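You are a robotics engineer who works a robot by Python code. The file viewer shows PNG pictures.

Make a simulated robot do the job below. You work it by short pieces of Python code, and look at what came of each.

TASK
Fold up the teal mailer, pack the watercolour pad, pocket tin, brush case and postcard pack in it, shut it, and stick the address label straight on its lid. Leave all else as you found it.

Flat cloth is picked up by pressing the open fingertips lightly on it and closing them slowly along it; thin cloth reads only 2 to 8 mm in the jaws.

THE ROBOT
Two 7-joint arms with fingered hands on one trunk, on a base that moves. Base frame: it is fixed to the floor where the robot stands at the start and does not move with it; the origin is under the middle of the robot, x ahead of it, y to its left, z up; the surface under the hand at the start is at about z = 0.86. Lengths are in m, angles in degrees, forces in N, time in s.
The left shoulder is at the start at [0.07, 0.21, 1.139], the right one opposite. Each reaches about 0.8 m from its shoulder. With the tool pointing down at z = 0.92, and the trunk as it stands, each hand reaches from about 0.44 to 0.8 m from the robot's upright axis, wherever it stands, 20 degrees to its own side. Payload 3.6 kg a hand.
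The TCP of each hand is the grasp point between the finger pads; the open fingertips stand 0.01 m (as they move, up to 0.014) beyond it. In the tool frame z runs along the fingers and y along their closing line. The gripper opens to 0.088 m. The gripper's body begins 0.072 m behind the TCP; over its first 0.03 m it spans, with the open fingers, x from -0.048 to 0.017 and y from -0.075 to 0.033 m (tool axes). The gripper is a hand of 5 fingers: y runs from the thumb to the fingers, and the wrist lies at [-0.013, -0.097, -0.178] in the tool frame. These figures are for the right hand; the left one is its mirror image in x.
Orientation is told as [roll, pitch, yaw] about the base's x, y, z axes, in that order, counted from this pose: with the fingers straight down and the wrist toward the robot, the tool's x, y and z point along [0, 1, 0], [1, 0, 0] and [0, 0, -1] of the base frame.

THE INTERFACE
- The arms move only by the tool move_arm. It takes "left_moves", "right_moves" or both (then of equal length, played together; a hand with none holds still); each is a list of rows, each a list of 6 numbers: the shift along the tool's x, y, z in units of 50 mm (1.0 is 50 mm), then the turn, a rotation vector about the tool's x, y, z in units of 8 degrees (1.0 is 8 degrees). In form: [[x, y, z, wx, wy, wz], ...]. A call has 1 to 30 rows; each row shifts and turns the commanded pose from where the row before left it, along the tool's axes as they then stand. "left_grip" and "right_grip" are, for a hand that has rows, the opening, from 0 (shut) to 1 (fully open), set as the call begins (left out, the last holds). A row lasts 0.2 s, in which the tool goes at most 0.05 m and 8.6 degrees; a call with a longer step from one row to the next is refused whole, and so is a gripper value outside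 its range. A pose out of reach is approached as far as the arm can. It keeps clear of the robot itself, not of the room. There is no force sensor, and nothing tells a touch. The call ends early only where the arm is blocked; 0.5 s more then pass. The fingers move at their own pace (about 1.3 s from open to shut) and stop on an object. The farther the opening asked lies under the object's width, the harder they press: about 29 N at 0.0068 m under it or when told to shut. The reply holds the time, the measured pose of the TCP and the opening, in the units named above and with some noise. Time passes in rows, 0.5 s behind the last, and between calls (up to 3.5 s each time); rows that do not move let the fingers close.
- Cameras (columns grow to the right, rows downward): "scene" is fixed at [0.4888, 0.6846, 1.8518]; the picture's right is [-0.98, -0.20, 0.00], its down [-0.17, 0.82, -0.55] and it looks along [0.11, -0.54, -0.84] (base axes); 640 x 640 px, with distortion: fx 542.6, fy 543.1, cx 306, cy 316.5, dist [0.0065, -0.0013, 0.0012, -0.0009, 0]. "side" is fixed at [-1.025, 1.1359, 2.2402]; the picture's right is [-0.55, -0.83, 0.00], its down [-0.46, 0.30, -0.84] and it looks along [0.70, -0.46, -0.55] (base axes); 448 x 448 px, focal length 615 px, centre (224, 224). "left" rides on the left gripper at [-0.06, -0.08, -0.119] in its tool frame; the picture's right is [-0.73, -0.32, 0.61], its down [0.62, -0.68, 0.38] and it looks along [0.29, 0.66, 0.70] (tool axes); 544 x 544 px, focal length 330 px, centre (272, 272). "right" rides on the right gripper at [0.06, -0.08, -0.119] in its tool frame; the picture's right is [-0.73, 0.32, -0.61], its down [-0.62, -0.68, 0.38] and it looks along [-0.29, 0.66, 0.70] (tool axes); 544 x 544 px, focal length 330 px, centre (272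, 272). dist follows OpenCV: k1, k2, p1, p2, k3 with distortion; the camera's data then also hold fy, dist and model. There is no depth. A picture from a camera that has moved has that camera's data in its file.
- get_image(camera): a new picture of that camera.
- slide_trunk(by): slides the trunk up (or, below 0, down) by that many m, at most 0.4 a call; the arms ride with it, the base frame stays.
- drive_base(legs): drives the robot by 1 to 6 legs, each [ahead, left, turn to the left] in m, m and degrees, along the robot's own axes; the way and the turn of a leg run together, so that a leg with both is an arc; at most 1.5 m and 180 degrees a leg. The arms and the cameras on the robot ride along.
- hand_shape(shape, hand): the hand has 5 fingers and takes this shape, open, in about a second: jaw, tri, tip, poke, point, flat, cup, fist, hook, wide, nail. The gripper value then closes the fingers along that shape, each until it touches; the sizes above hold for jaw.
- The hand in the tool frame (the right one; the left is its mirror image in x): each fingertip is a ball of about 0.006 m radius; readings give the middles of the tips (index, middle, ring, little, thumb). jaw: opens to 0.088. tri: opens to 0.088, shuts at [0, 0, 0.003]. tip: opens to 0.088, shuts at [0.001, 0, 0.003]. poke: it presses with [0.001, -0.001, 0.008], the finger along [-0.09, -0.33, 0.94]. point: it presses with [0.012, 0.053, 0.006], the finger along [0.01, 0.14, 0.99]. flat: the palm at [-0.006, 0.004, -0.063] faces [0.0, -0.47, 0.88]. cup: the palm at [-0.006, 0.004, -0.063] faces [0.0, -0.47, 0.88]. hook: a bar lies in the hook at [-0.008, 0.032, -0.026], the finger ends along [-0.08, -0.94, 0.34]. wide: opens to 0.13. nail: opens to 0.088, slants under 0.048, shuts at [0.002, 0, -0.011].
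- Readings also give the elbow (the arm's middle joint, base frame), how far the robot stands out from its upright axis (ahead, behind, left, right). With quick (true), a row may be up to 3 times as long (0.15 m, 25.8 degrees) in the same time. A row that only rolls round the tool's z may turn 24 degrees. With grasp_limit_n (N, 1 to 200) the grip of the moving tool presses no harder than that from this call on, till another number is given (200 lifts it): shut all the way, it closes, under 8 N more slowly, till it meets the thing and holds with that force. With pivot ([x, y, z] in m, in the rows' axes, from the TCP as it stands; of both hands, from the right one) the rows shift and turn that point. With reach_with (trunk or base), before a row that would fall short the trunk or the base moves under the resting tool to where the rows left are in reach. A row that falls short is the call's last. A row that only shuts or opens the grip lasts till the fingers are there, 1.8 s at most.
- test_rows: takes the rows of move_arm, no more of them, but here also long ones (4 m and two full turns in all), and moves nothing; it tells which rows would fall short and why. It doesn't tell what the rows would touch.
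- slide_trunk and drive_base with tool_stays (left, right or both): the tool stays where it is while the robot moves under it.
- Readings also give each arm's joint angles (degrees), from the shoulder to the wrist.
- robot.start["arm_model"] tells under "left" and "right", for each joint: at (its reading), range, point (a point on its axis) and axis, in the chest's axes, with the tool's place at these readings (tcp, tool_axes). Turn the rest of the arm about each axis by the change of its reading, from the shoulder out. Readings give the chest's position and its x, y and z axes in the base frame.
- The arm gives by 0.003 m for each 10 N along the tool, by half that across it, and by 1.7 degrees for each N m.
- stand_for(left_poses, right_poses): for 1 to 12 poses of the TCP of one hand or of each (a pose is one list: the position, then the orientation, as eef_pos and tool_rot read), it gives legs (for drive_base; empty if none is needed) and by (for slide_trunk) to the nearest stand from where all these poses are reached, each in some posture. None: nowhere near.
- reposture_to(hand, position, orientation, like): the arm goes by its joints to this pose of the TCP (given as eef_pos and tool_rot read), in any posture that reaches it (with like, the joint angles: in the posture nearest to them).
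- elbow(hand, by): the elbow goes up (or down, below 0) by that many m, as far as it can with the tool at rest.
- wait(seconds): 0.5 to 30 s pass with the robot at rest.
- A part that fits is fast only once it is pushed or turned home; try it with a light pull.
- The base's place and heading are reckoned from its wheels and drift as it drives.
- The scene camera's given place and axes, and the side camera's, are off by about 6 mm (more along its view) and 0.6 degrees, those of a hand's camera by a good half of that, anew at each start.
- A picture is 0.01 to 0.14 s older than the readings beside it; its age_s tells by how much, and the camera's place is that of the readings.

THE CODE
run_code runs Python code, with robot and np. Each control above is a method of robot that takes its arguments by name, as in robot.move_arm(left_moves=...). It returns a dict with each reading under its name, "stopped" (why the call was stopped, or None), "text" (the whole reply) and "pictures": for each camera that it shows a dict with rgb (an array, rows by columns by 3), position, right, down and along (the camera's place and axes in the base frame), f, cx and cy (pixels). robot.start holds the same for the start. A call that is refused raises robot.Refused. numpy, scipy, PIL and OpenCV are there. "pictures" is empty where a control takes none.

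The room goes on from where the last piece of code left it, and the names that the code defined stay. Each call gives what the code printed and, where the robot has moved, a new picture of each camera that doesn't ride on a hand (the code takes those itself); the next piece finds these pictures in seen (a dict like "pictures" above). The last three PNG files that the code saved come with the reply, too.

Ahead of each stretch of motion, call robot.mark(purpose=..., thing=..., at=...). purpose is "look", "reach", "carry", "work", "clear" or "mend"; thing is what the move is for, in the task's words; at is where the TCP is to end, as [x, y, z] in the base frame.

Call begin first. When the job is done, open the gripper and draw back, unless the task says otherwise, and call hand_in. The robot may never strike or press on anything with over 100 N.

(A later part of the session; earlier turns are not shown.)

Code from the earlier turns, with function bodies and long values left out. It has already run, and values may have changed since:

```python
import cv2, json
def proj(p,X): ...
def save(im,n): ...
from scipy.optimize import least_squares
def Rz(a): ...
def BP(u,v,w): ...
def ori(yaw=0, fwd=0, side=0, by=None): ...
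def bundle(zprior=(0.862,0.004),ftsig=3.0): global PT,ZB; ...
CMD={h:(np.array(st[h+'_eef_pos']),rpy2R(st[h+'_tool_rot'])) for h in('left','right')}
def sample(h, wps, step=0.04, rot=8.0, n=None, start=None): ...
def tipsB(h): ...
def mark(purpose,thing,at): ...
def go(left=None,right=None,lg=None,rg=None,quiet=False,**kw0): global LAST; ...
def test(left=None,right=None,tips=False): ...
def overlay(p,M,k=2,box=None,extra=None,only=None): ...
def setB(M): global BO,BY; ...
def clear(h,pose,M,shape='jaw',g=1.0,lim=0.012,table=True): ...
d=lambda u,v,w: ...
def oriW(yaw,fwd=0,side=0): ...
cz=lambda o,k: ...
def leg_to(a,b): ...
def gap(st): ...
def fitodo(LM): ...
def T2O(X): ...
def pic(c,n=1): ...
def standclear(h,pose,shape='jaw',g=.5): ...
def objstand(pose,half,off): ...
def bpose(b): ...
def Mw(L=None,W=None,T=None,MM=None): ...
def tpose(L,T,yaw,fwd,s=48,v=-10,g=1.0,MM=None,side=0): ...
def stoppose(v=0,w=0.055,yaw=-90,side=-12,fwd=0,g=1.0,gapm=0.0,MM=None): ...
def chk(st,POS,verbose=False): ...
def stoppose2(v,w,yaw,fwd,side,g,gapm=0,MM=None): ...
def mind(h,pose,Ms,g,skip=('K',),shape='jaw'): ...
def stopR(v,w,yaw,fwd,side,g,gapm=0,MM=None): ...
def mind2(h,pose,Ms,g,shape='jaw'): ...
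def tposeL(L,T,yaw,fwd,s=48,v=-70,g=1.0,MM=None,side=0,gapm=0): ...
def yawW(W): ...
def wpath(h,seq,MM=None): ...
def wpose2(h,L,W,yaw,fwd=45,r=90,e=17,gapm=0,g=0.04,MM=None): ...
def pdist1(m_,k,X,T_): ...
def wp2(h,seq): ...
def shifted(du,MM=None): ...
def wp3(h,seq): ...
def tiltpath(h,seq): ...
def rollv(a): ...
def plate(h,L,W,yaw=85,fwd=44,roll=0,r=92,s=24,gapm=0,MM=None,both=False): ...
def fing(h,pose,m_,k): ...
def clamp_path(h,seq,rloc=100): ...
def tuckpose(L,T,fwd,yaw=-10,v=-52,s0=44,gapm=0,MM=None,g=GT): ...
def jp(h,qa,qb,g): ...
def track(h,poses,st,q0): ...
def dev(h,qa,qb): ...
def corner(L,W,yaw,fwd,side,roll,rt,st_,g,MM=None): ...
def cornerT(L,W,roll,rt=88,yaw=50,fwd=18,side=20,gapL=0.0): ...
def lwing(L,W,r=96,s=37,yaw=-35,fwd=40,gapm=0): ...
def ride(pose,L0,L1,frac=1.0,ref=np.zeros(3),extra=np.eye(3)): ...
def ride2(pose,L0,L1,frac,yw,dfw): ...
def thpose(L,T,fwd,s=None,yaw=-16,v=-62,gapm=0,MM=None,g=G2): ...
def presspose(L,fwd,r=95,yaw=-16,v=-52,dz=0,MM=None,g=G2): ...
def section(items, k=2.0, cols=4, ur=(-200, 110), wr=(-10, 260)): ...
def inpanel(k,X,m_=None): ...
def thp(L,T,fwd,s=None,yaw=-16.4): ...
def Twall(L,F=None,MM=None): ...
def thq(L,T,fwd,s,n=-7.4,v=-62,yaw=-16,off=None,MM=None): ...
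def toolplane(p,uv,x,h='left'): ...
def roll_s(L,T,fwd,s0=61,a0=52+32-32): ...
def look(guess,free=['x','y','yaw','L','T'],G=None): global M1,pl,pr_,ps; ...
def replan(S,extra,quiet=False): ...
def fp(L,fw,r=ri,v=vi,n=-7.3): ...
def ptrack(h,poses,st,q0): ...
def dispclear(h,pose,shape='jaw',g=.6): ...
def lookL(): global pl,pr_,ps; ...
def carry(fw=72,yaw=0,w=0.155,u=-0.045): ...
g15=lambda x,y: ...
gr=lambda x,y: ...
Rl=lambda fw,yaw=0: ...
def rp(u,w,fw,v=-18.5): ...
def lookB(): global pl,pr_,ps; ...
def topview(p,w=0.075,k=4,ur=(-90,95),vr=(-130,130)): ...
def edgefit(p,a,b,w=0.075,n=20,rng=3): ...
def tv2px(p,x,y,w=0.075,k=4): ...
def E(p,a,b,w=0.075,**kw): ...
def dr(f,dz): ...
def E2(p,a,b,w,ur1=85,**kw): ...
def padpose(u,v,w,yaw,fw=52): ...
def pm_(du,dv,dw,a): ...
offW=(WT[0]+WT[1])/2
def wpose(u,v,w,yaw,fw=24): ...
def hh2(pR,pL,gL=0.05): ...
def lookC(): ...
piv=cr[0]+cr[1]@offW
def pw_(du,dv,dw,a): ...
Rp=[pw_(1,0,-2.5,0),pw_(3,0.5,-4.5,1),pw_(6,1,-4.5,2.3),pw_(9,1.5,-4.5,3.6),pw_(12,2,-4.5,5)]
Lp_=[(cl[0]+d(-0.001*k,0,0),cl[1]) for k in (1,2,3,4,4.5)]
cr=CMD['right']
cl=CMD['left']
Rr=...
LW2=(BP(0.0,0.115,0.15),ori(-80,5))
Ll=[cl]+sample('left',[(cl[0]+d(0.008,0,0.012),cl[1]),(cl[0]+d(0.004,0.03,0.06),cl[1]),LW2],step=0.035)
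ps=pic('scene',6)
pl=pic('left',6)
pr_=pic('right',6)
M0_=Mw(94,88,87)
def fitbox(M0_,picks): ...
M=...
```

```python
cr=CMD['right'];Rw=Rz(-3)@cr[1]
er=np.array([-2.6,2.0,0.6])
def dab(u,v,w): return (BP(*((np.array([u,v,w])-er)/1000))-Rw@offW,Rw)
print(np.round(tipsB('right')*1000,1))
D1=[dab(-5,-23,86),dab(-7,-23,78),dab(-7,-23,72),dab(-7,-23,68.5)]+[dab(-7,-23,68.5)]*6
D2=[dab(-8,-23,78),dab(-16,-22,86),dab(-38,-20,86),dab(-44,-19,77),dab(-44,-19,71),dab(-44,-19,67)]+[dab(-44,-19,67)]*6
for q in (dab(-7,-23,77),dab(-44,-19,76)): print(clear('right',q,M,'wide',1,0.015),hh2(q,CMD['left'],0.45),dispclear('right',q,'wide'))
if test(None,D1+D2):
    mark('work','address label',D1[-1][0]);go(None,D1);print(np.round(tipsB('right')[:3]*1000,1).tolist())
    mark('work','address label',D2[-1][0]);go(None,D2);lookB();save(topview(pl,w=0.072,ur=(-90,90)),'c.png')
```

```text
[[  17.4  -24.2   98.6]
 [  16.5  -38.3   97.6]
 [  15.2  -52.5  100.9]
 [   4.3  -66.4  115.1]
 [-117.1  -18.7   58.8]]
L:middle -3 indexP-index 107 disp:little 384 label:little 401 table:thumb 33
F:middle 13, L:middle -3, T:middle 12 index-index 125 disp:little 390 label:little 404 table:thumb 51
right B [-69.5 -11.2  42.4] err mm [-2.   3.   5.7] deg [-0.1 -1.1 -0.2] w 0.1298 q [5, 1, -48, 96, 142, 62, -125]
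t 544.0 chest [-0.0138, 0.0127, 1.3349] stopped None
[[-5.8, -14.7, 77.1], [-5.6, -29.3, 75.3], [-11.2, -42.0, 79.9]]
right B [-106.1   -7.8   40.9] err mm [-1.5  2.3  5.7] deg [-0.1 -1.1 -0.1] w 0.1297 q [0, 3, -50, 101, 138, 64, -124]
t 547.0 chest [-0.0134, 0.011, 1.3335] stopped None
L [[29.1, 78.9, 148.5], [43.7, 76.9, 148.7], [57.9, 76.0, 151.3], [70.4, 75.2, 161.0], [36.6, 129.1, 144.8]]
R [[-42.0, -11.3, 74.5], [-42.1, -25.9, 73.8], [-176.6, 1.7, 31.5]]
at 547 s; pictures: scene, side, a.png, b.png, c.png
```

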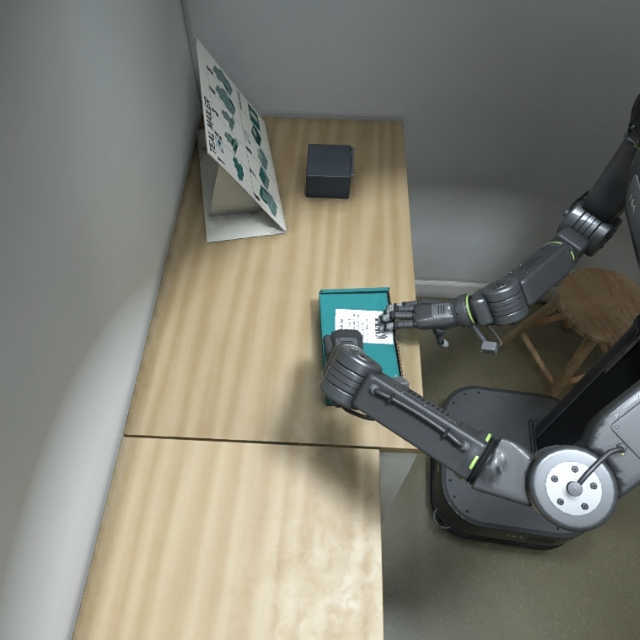

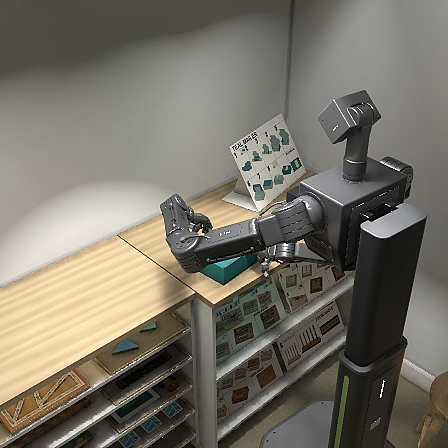

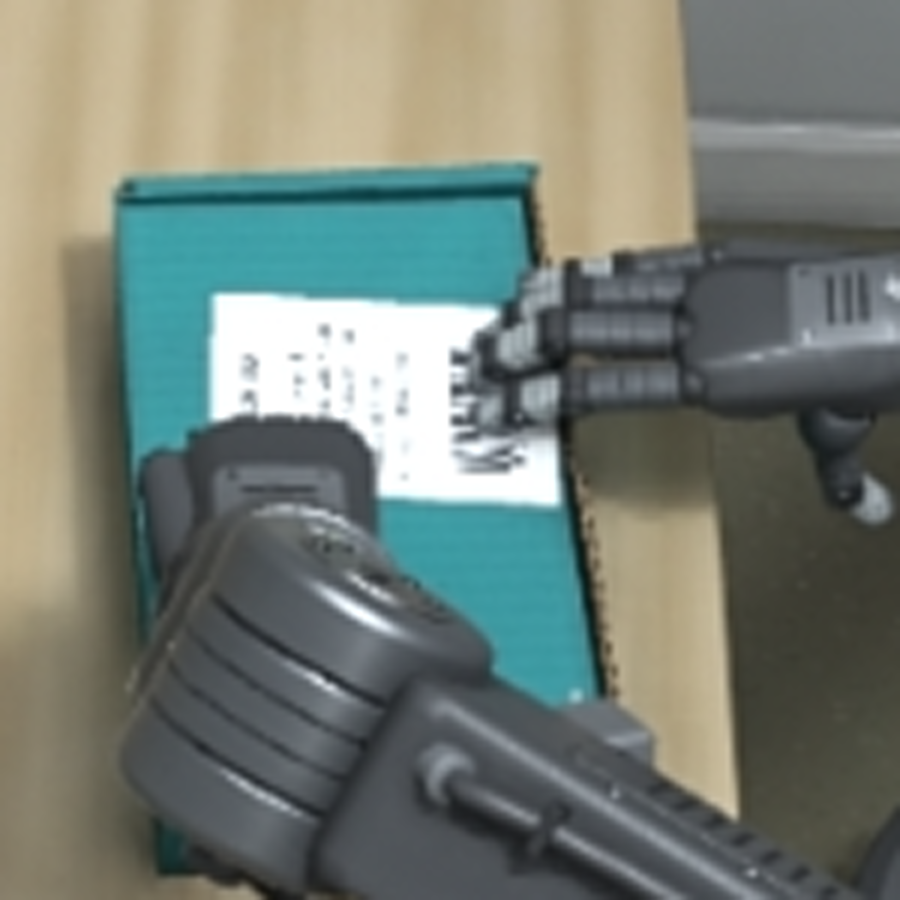

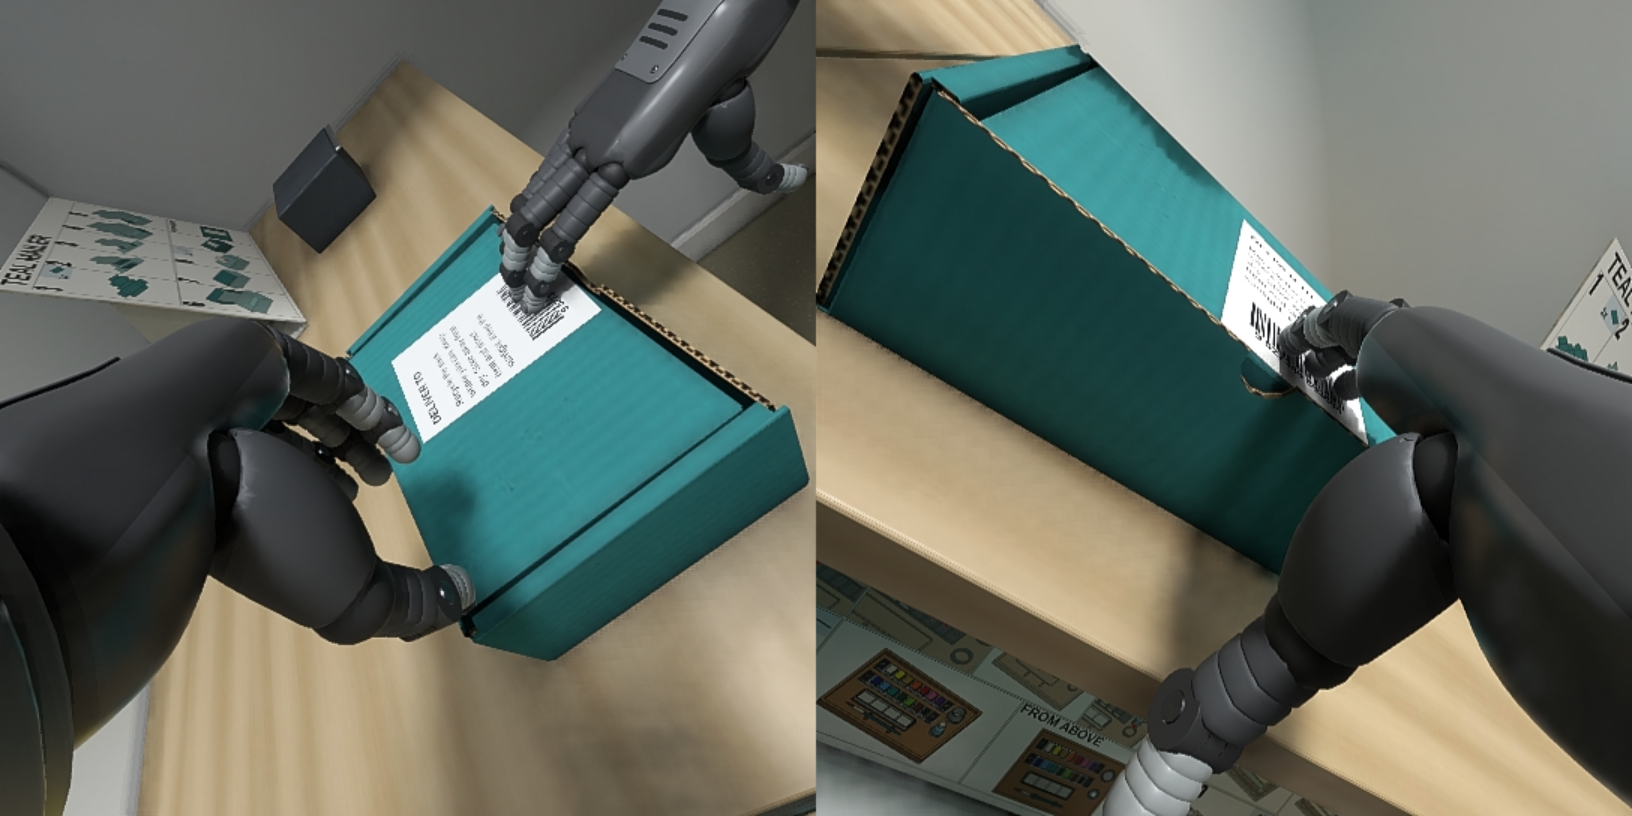

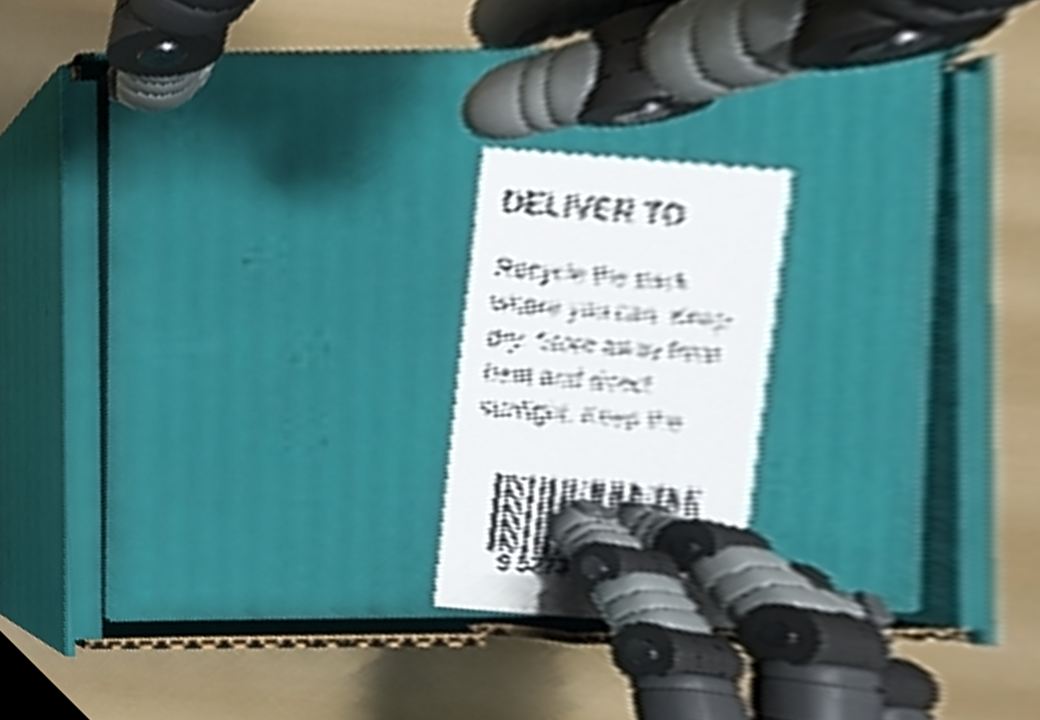

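```python
cr=CMD['right'];cl=CMD['left']
RE=(np.array([0.45,-0.17,1.06]),oriW(20,35));LE=(np.array([0.47,0.33,1.08]),oriW(-55,12))
Rz_=[(cr[0]+[0,0,0.012],cr[1])];Rz_+=sample('right',[(cr[0]+[0.005,-0.02,0.06],cr[1]),RE],start=Rz_[0],step=0.045)
Lz_=sample('left',[LE],n=len(Rz_))
if test(Lz_,Rz_):
    mark('clear','mailer',RE[0]);go(Lz_,Rz_,lg=1.0,rg=1.0)
    ps=pic('scene',6);pl=pic('left',4);pr_=pic('right',4)
    save(cv2.resize(ps['rgb'][270:420,290:440],None,fx=6,fy=6,interpolation=cv2.INTER_CUBIC),'a.png')
    save(cv2.resize(np.hstack([pl['rgb'],pr_['rgb']]),None,fx=1.5,fy=1.5),'b.png')
    save(np.hstack([robot.start['pictures']['scene']['rgb'],ps['rgb']]),'c.png')
```

```text
left B [ 18.3 216.  215.7] err mm [ 0.1 -1.1 -0.6] deg [ 0.1  0.1 -0.1] w 0.1296 q [45, 70, -52, 98, 111, -50, -50]
right B [-121.2 -261.6  199.1] err mm [-0.3  2.   2.8] deg [-0.2  0.5  0.1] w 0.1296 q [-2, 70, -33, 135, 161, 38, -101]
t 549.3 chest [-0.0129, 0.0122, 1.3344] stopped None
at 549 s; pictures: scene, side, a.png, b.png, c.png
```

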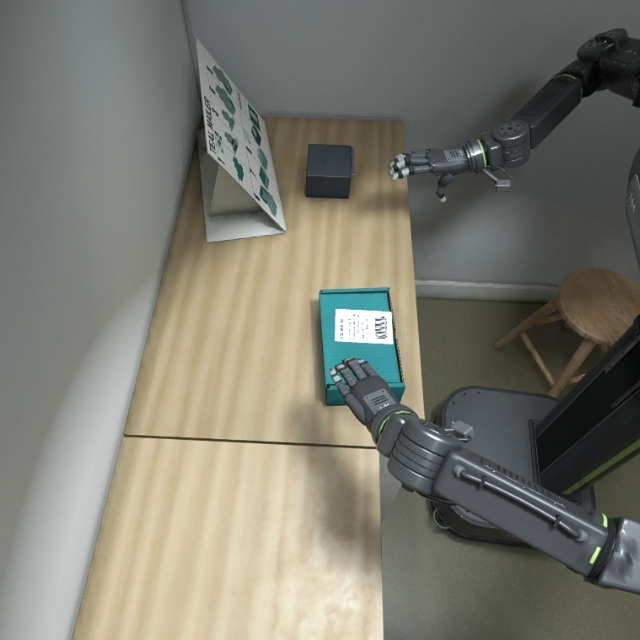

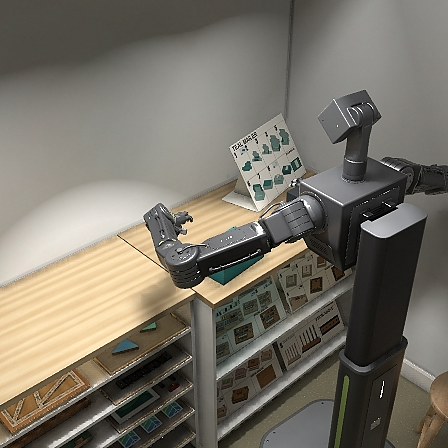

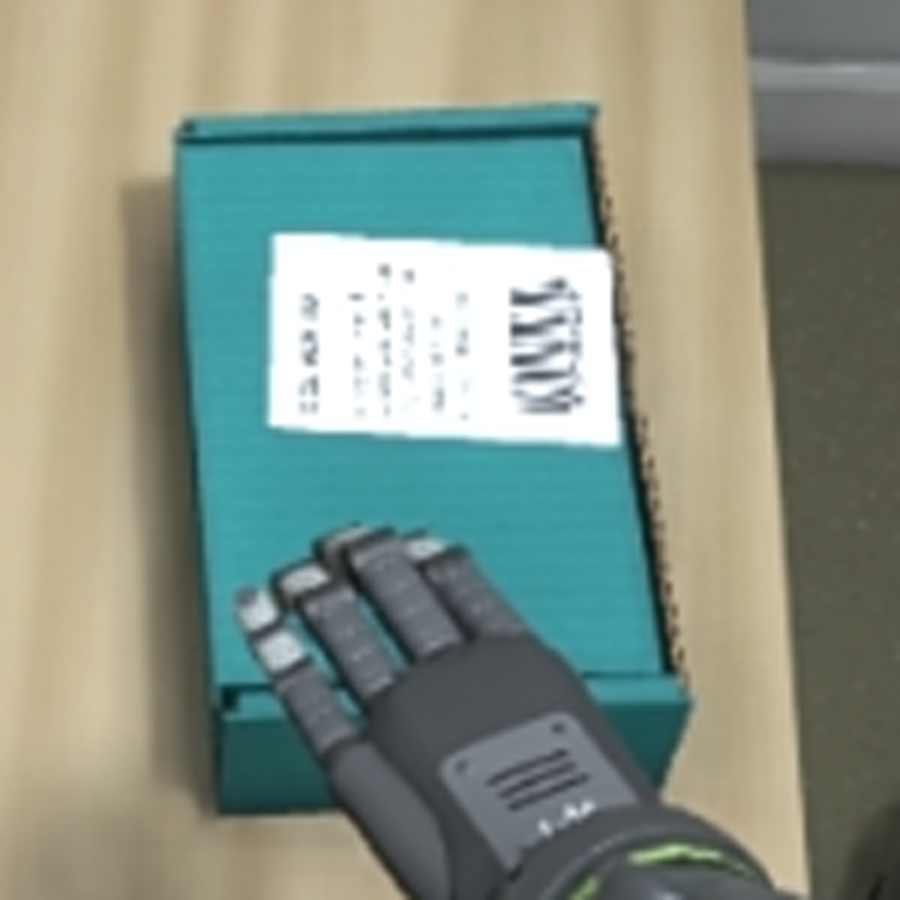

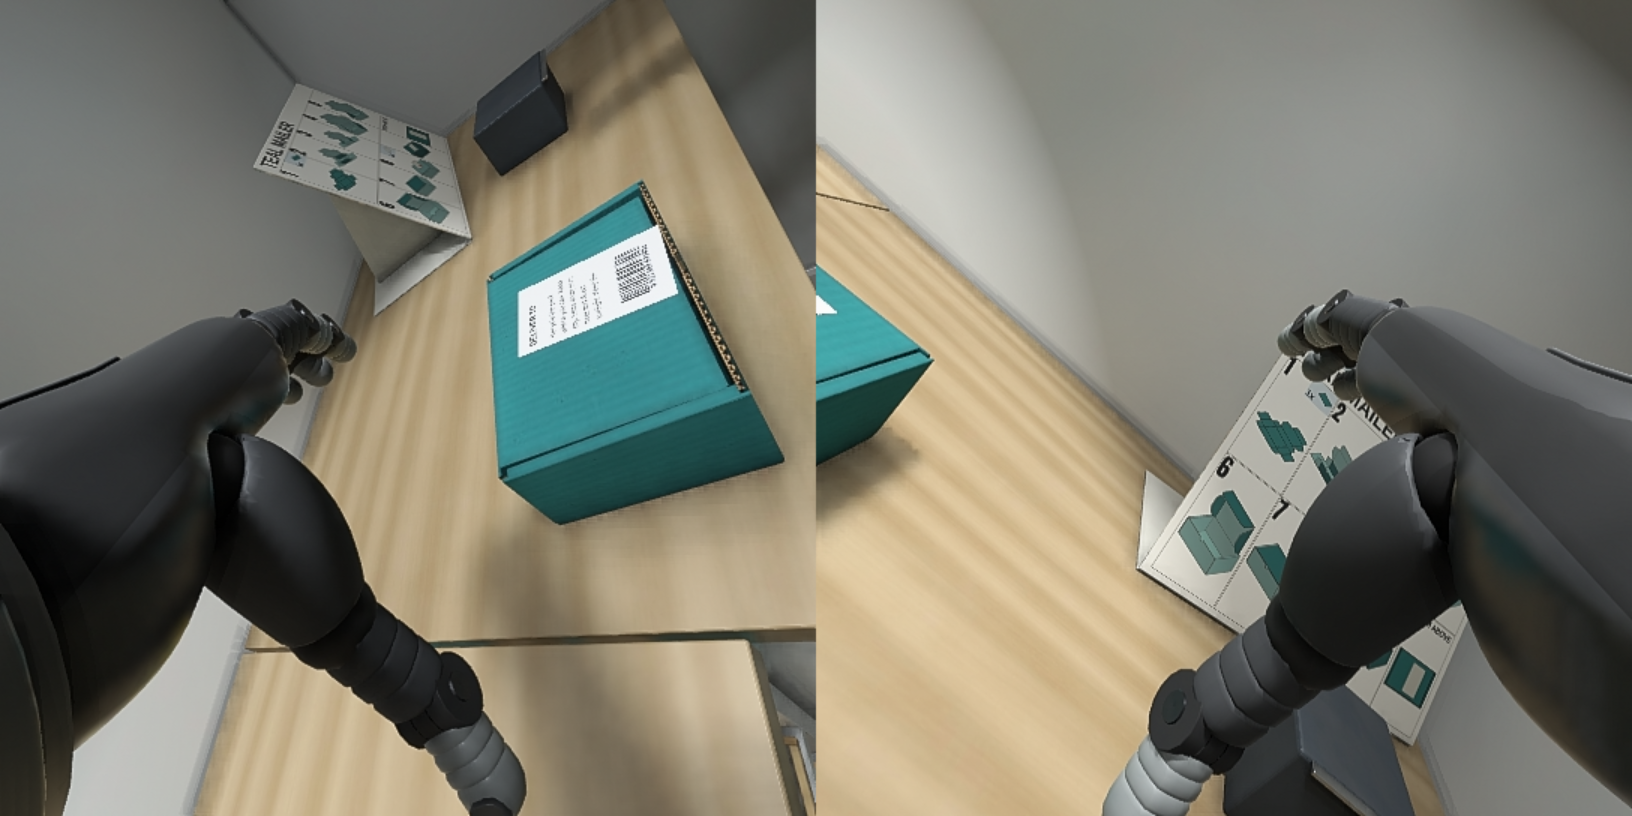

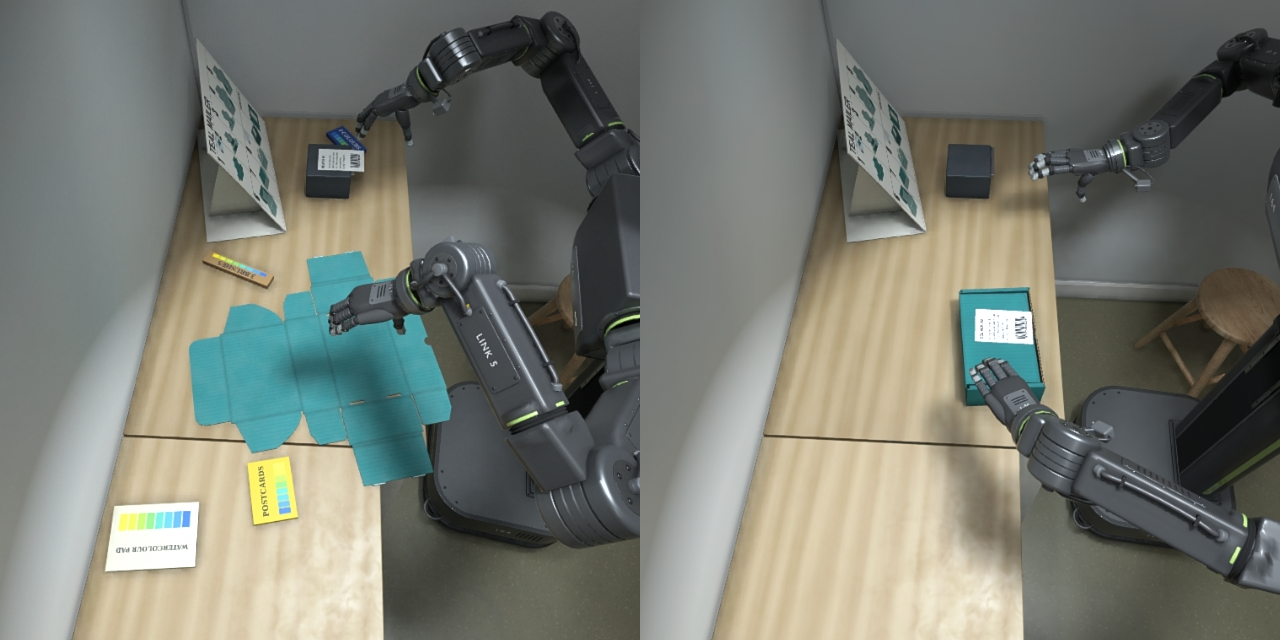

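Request:
hand_in()

```text
Handed in.
```

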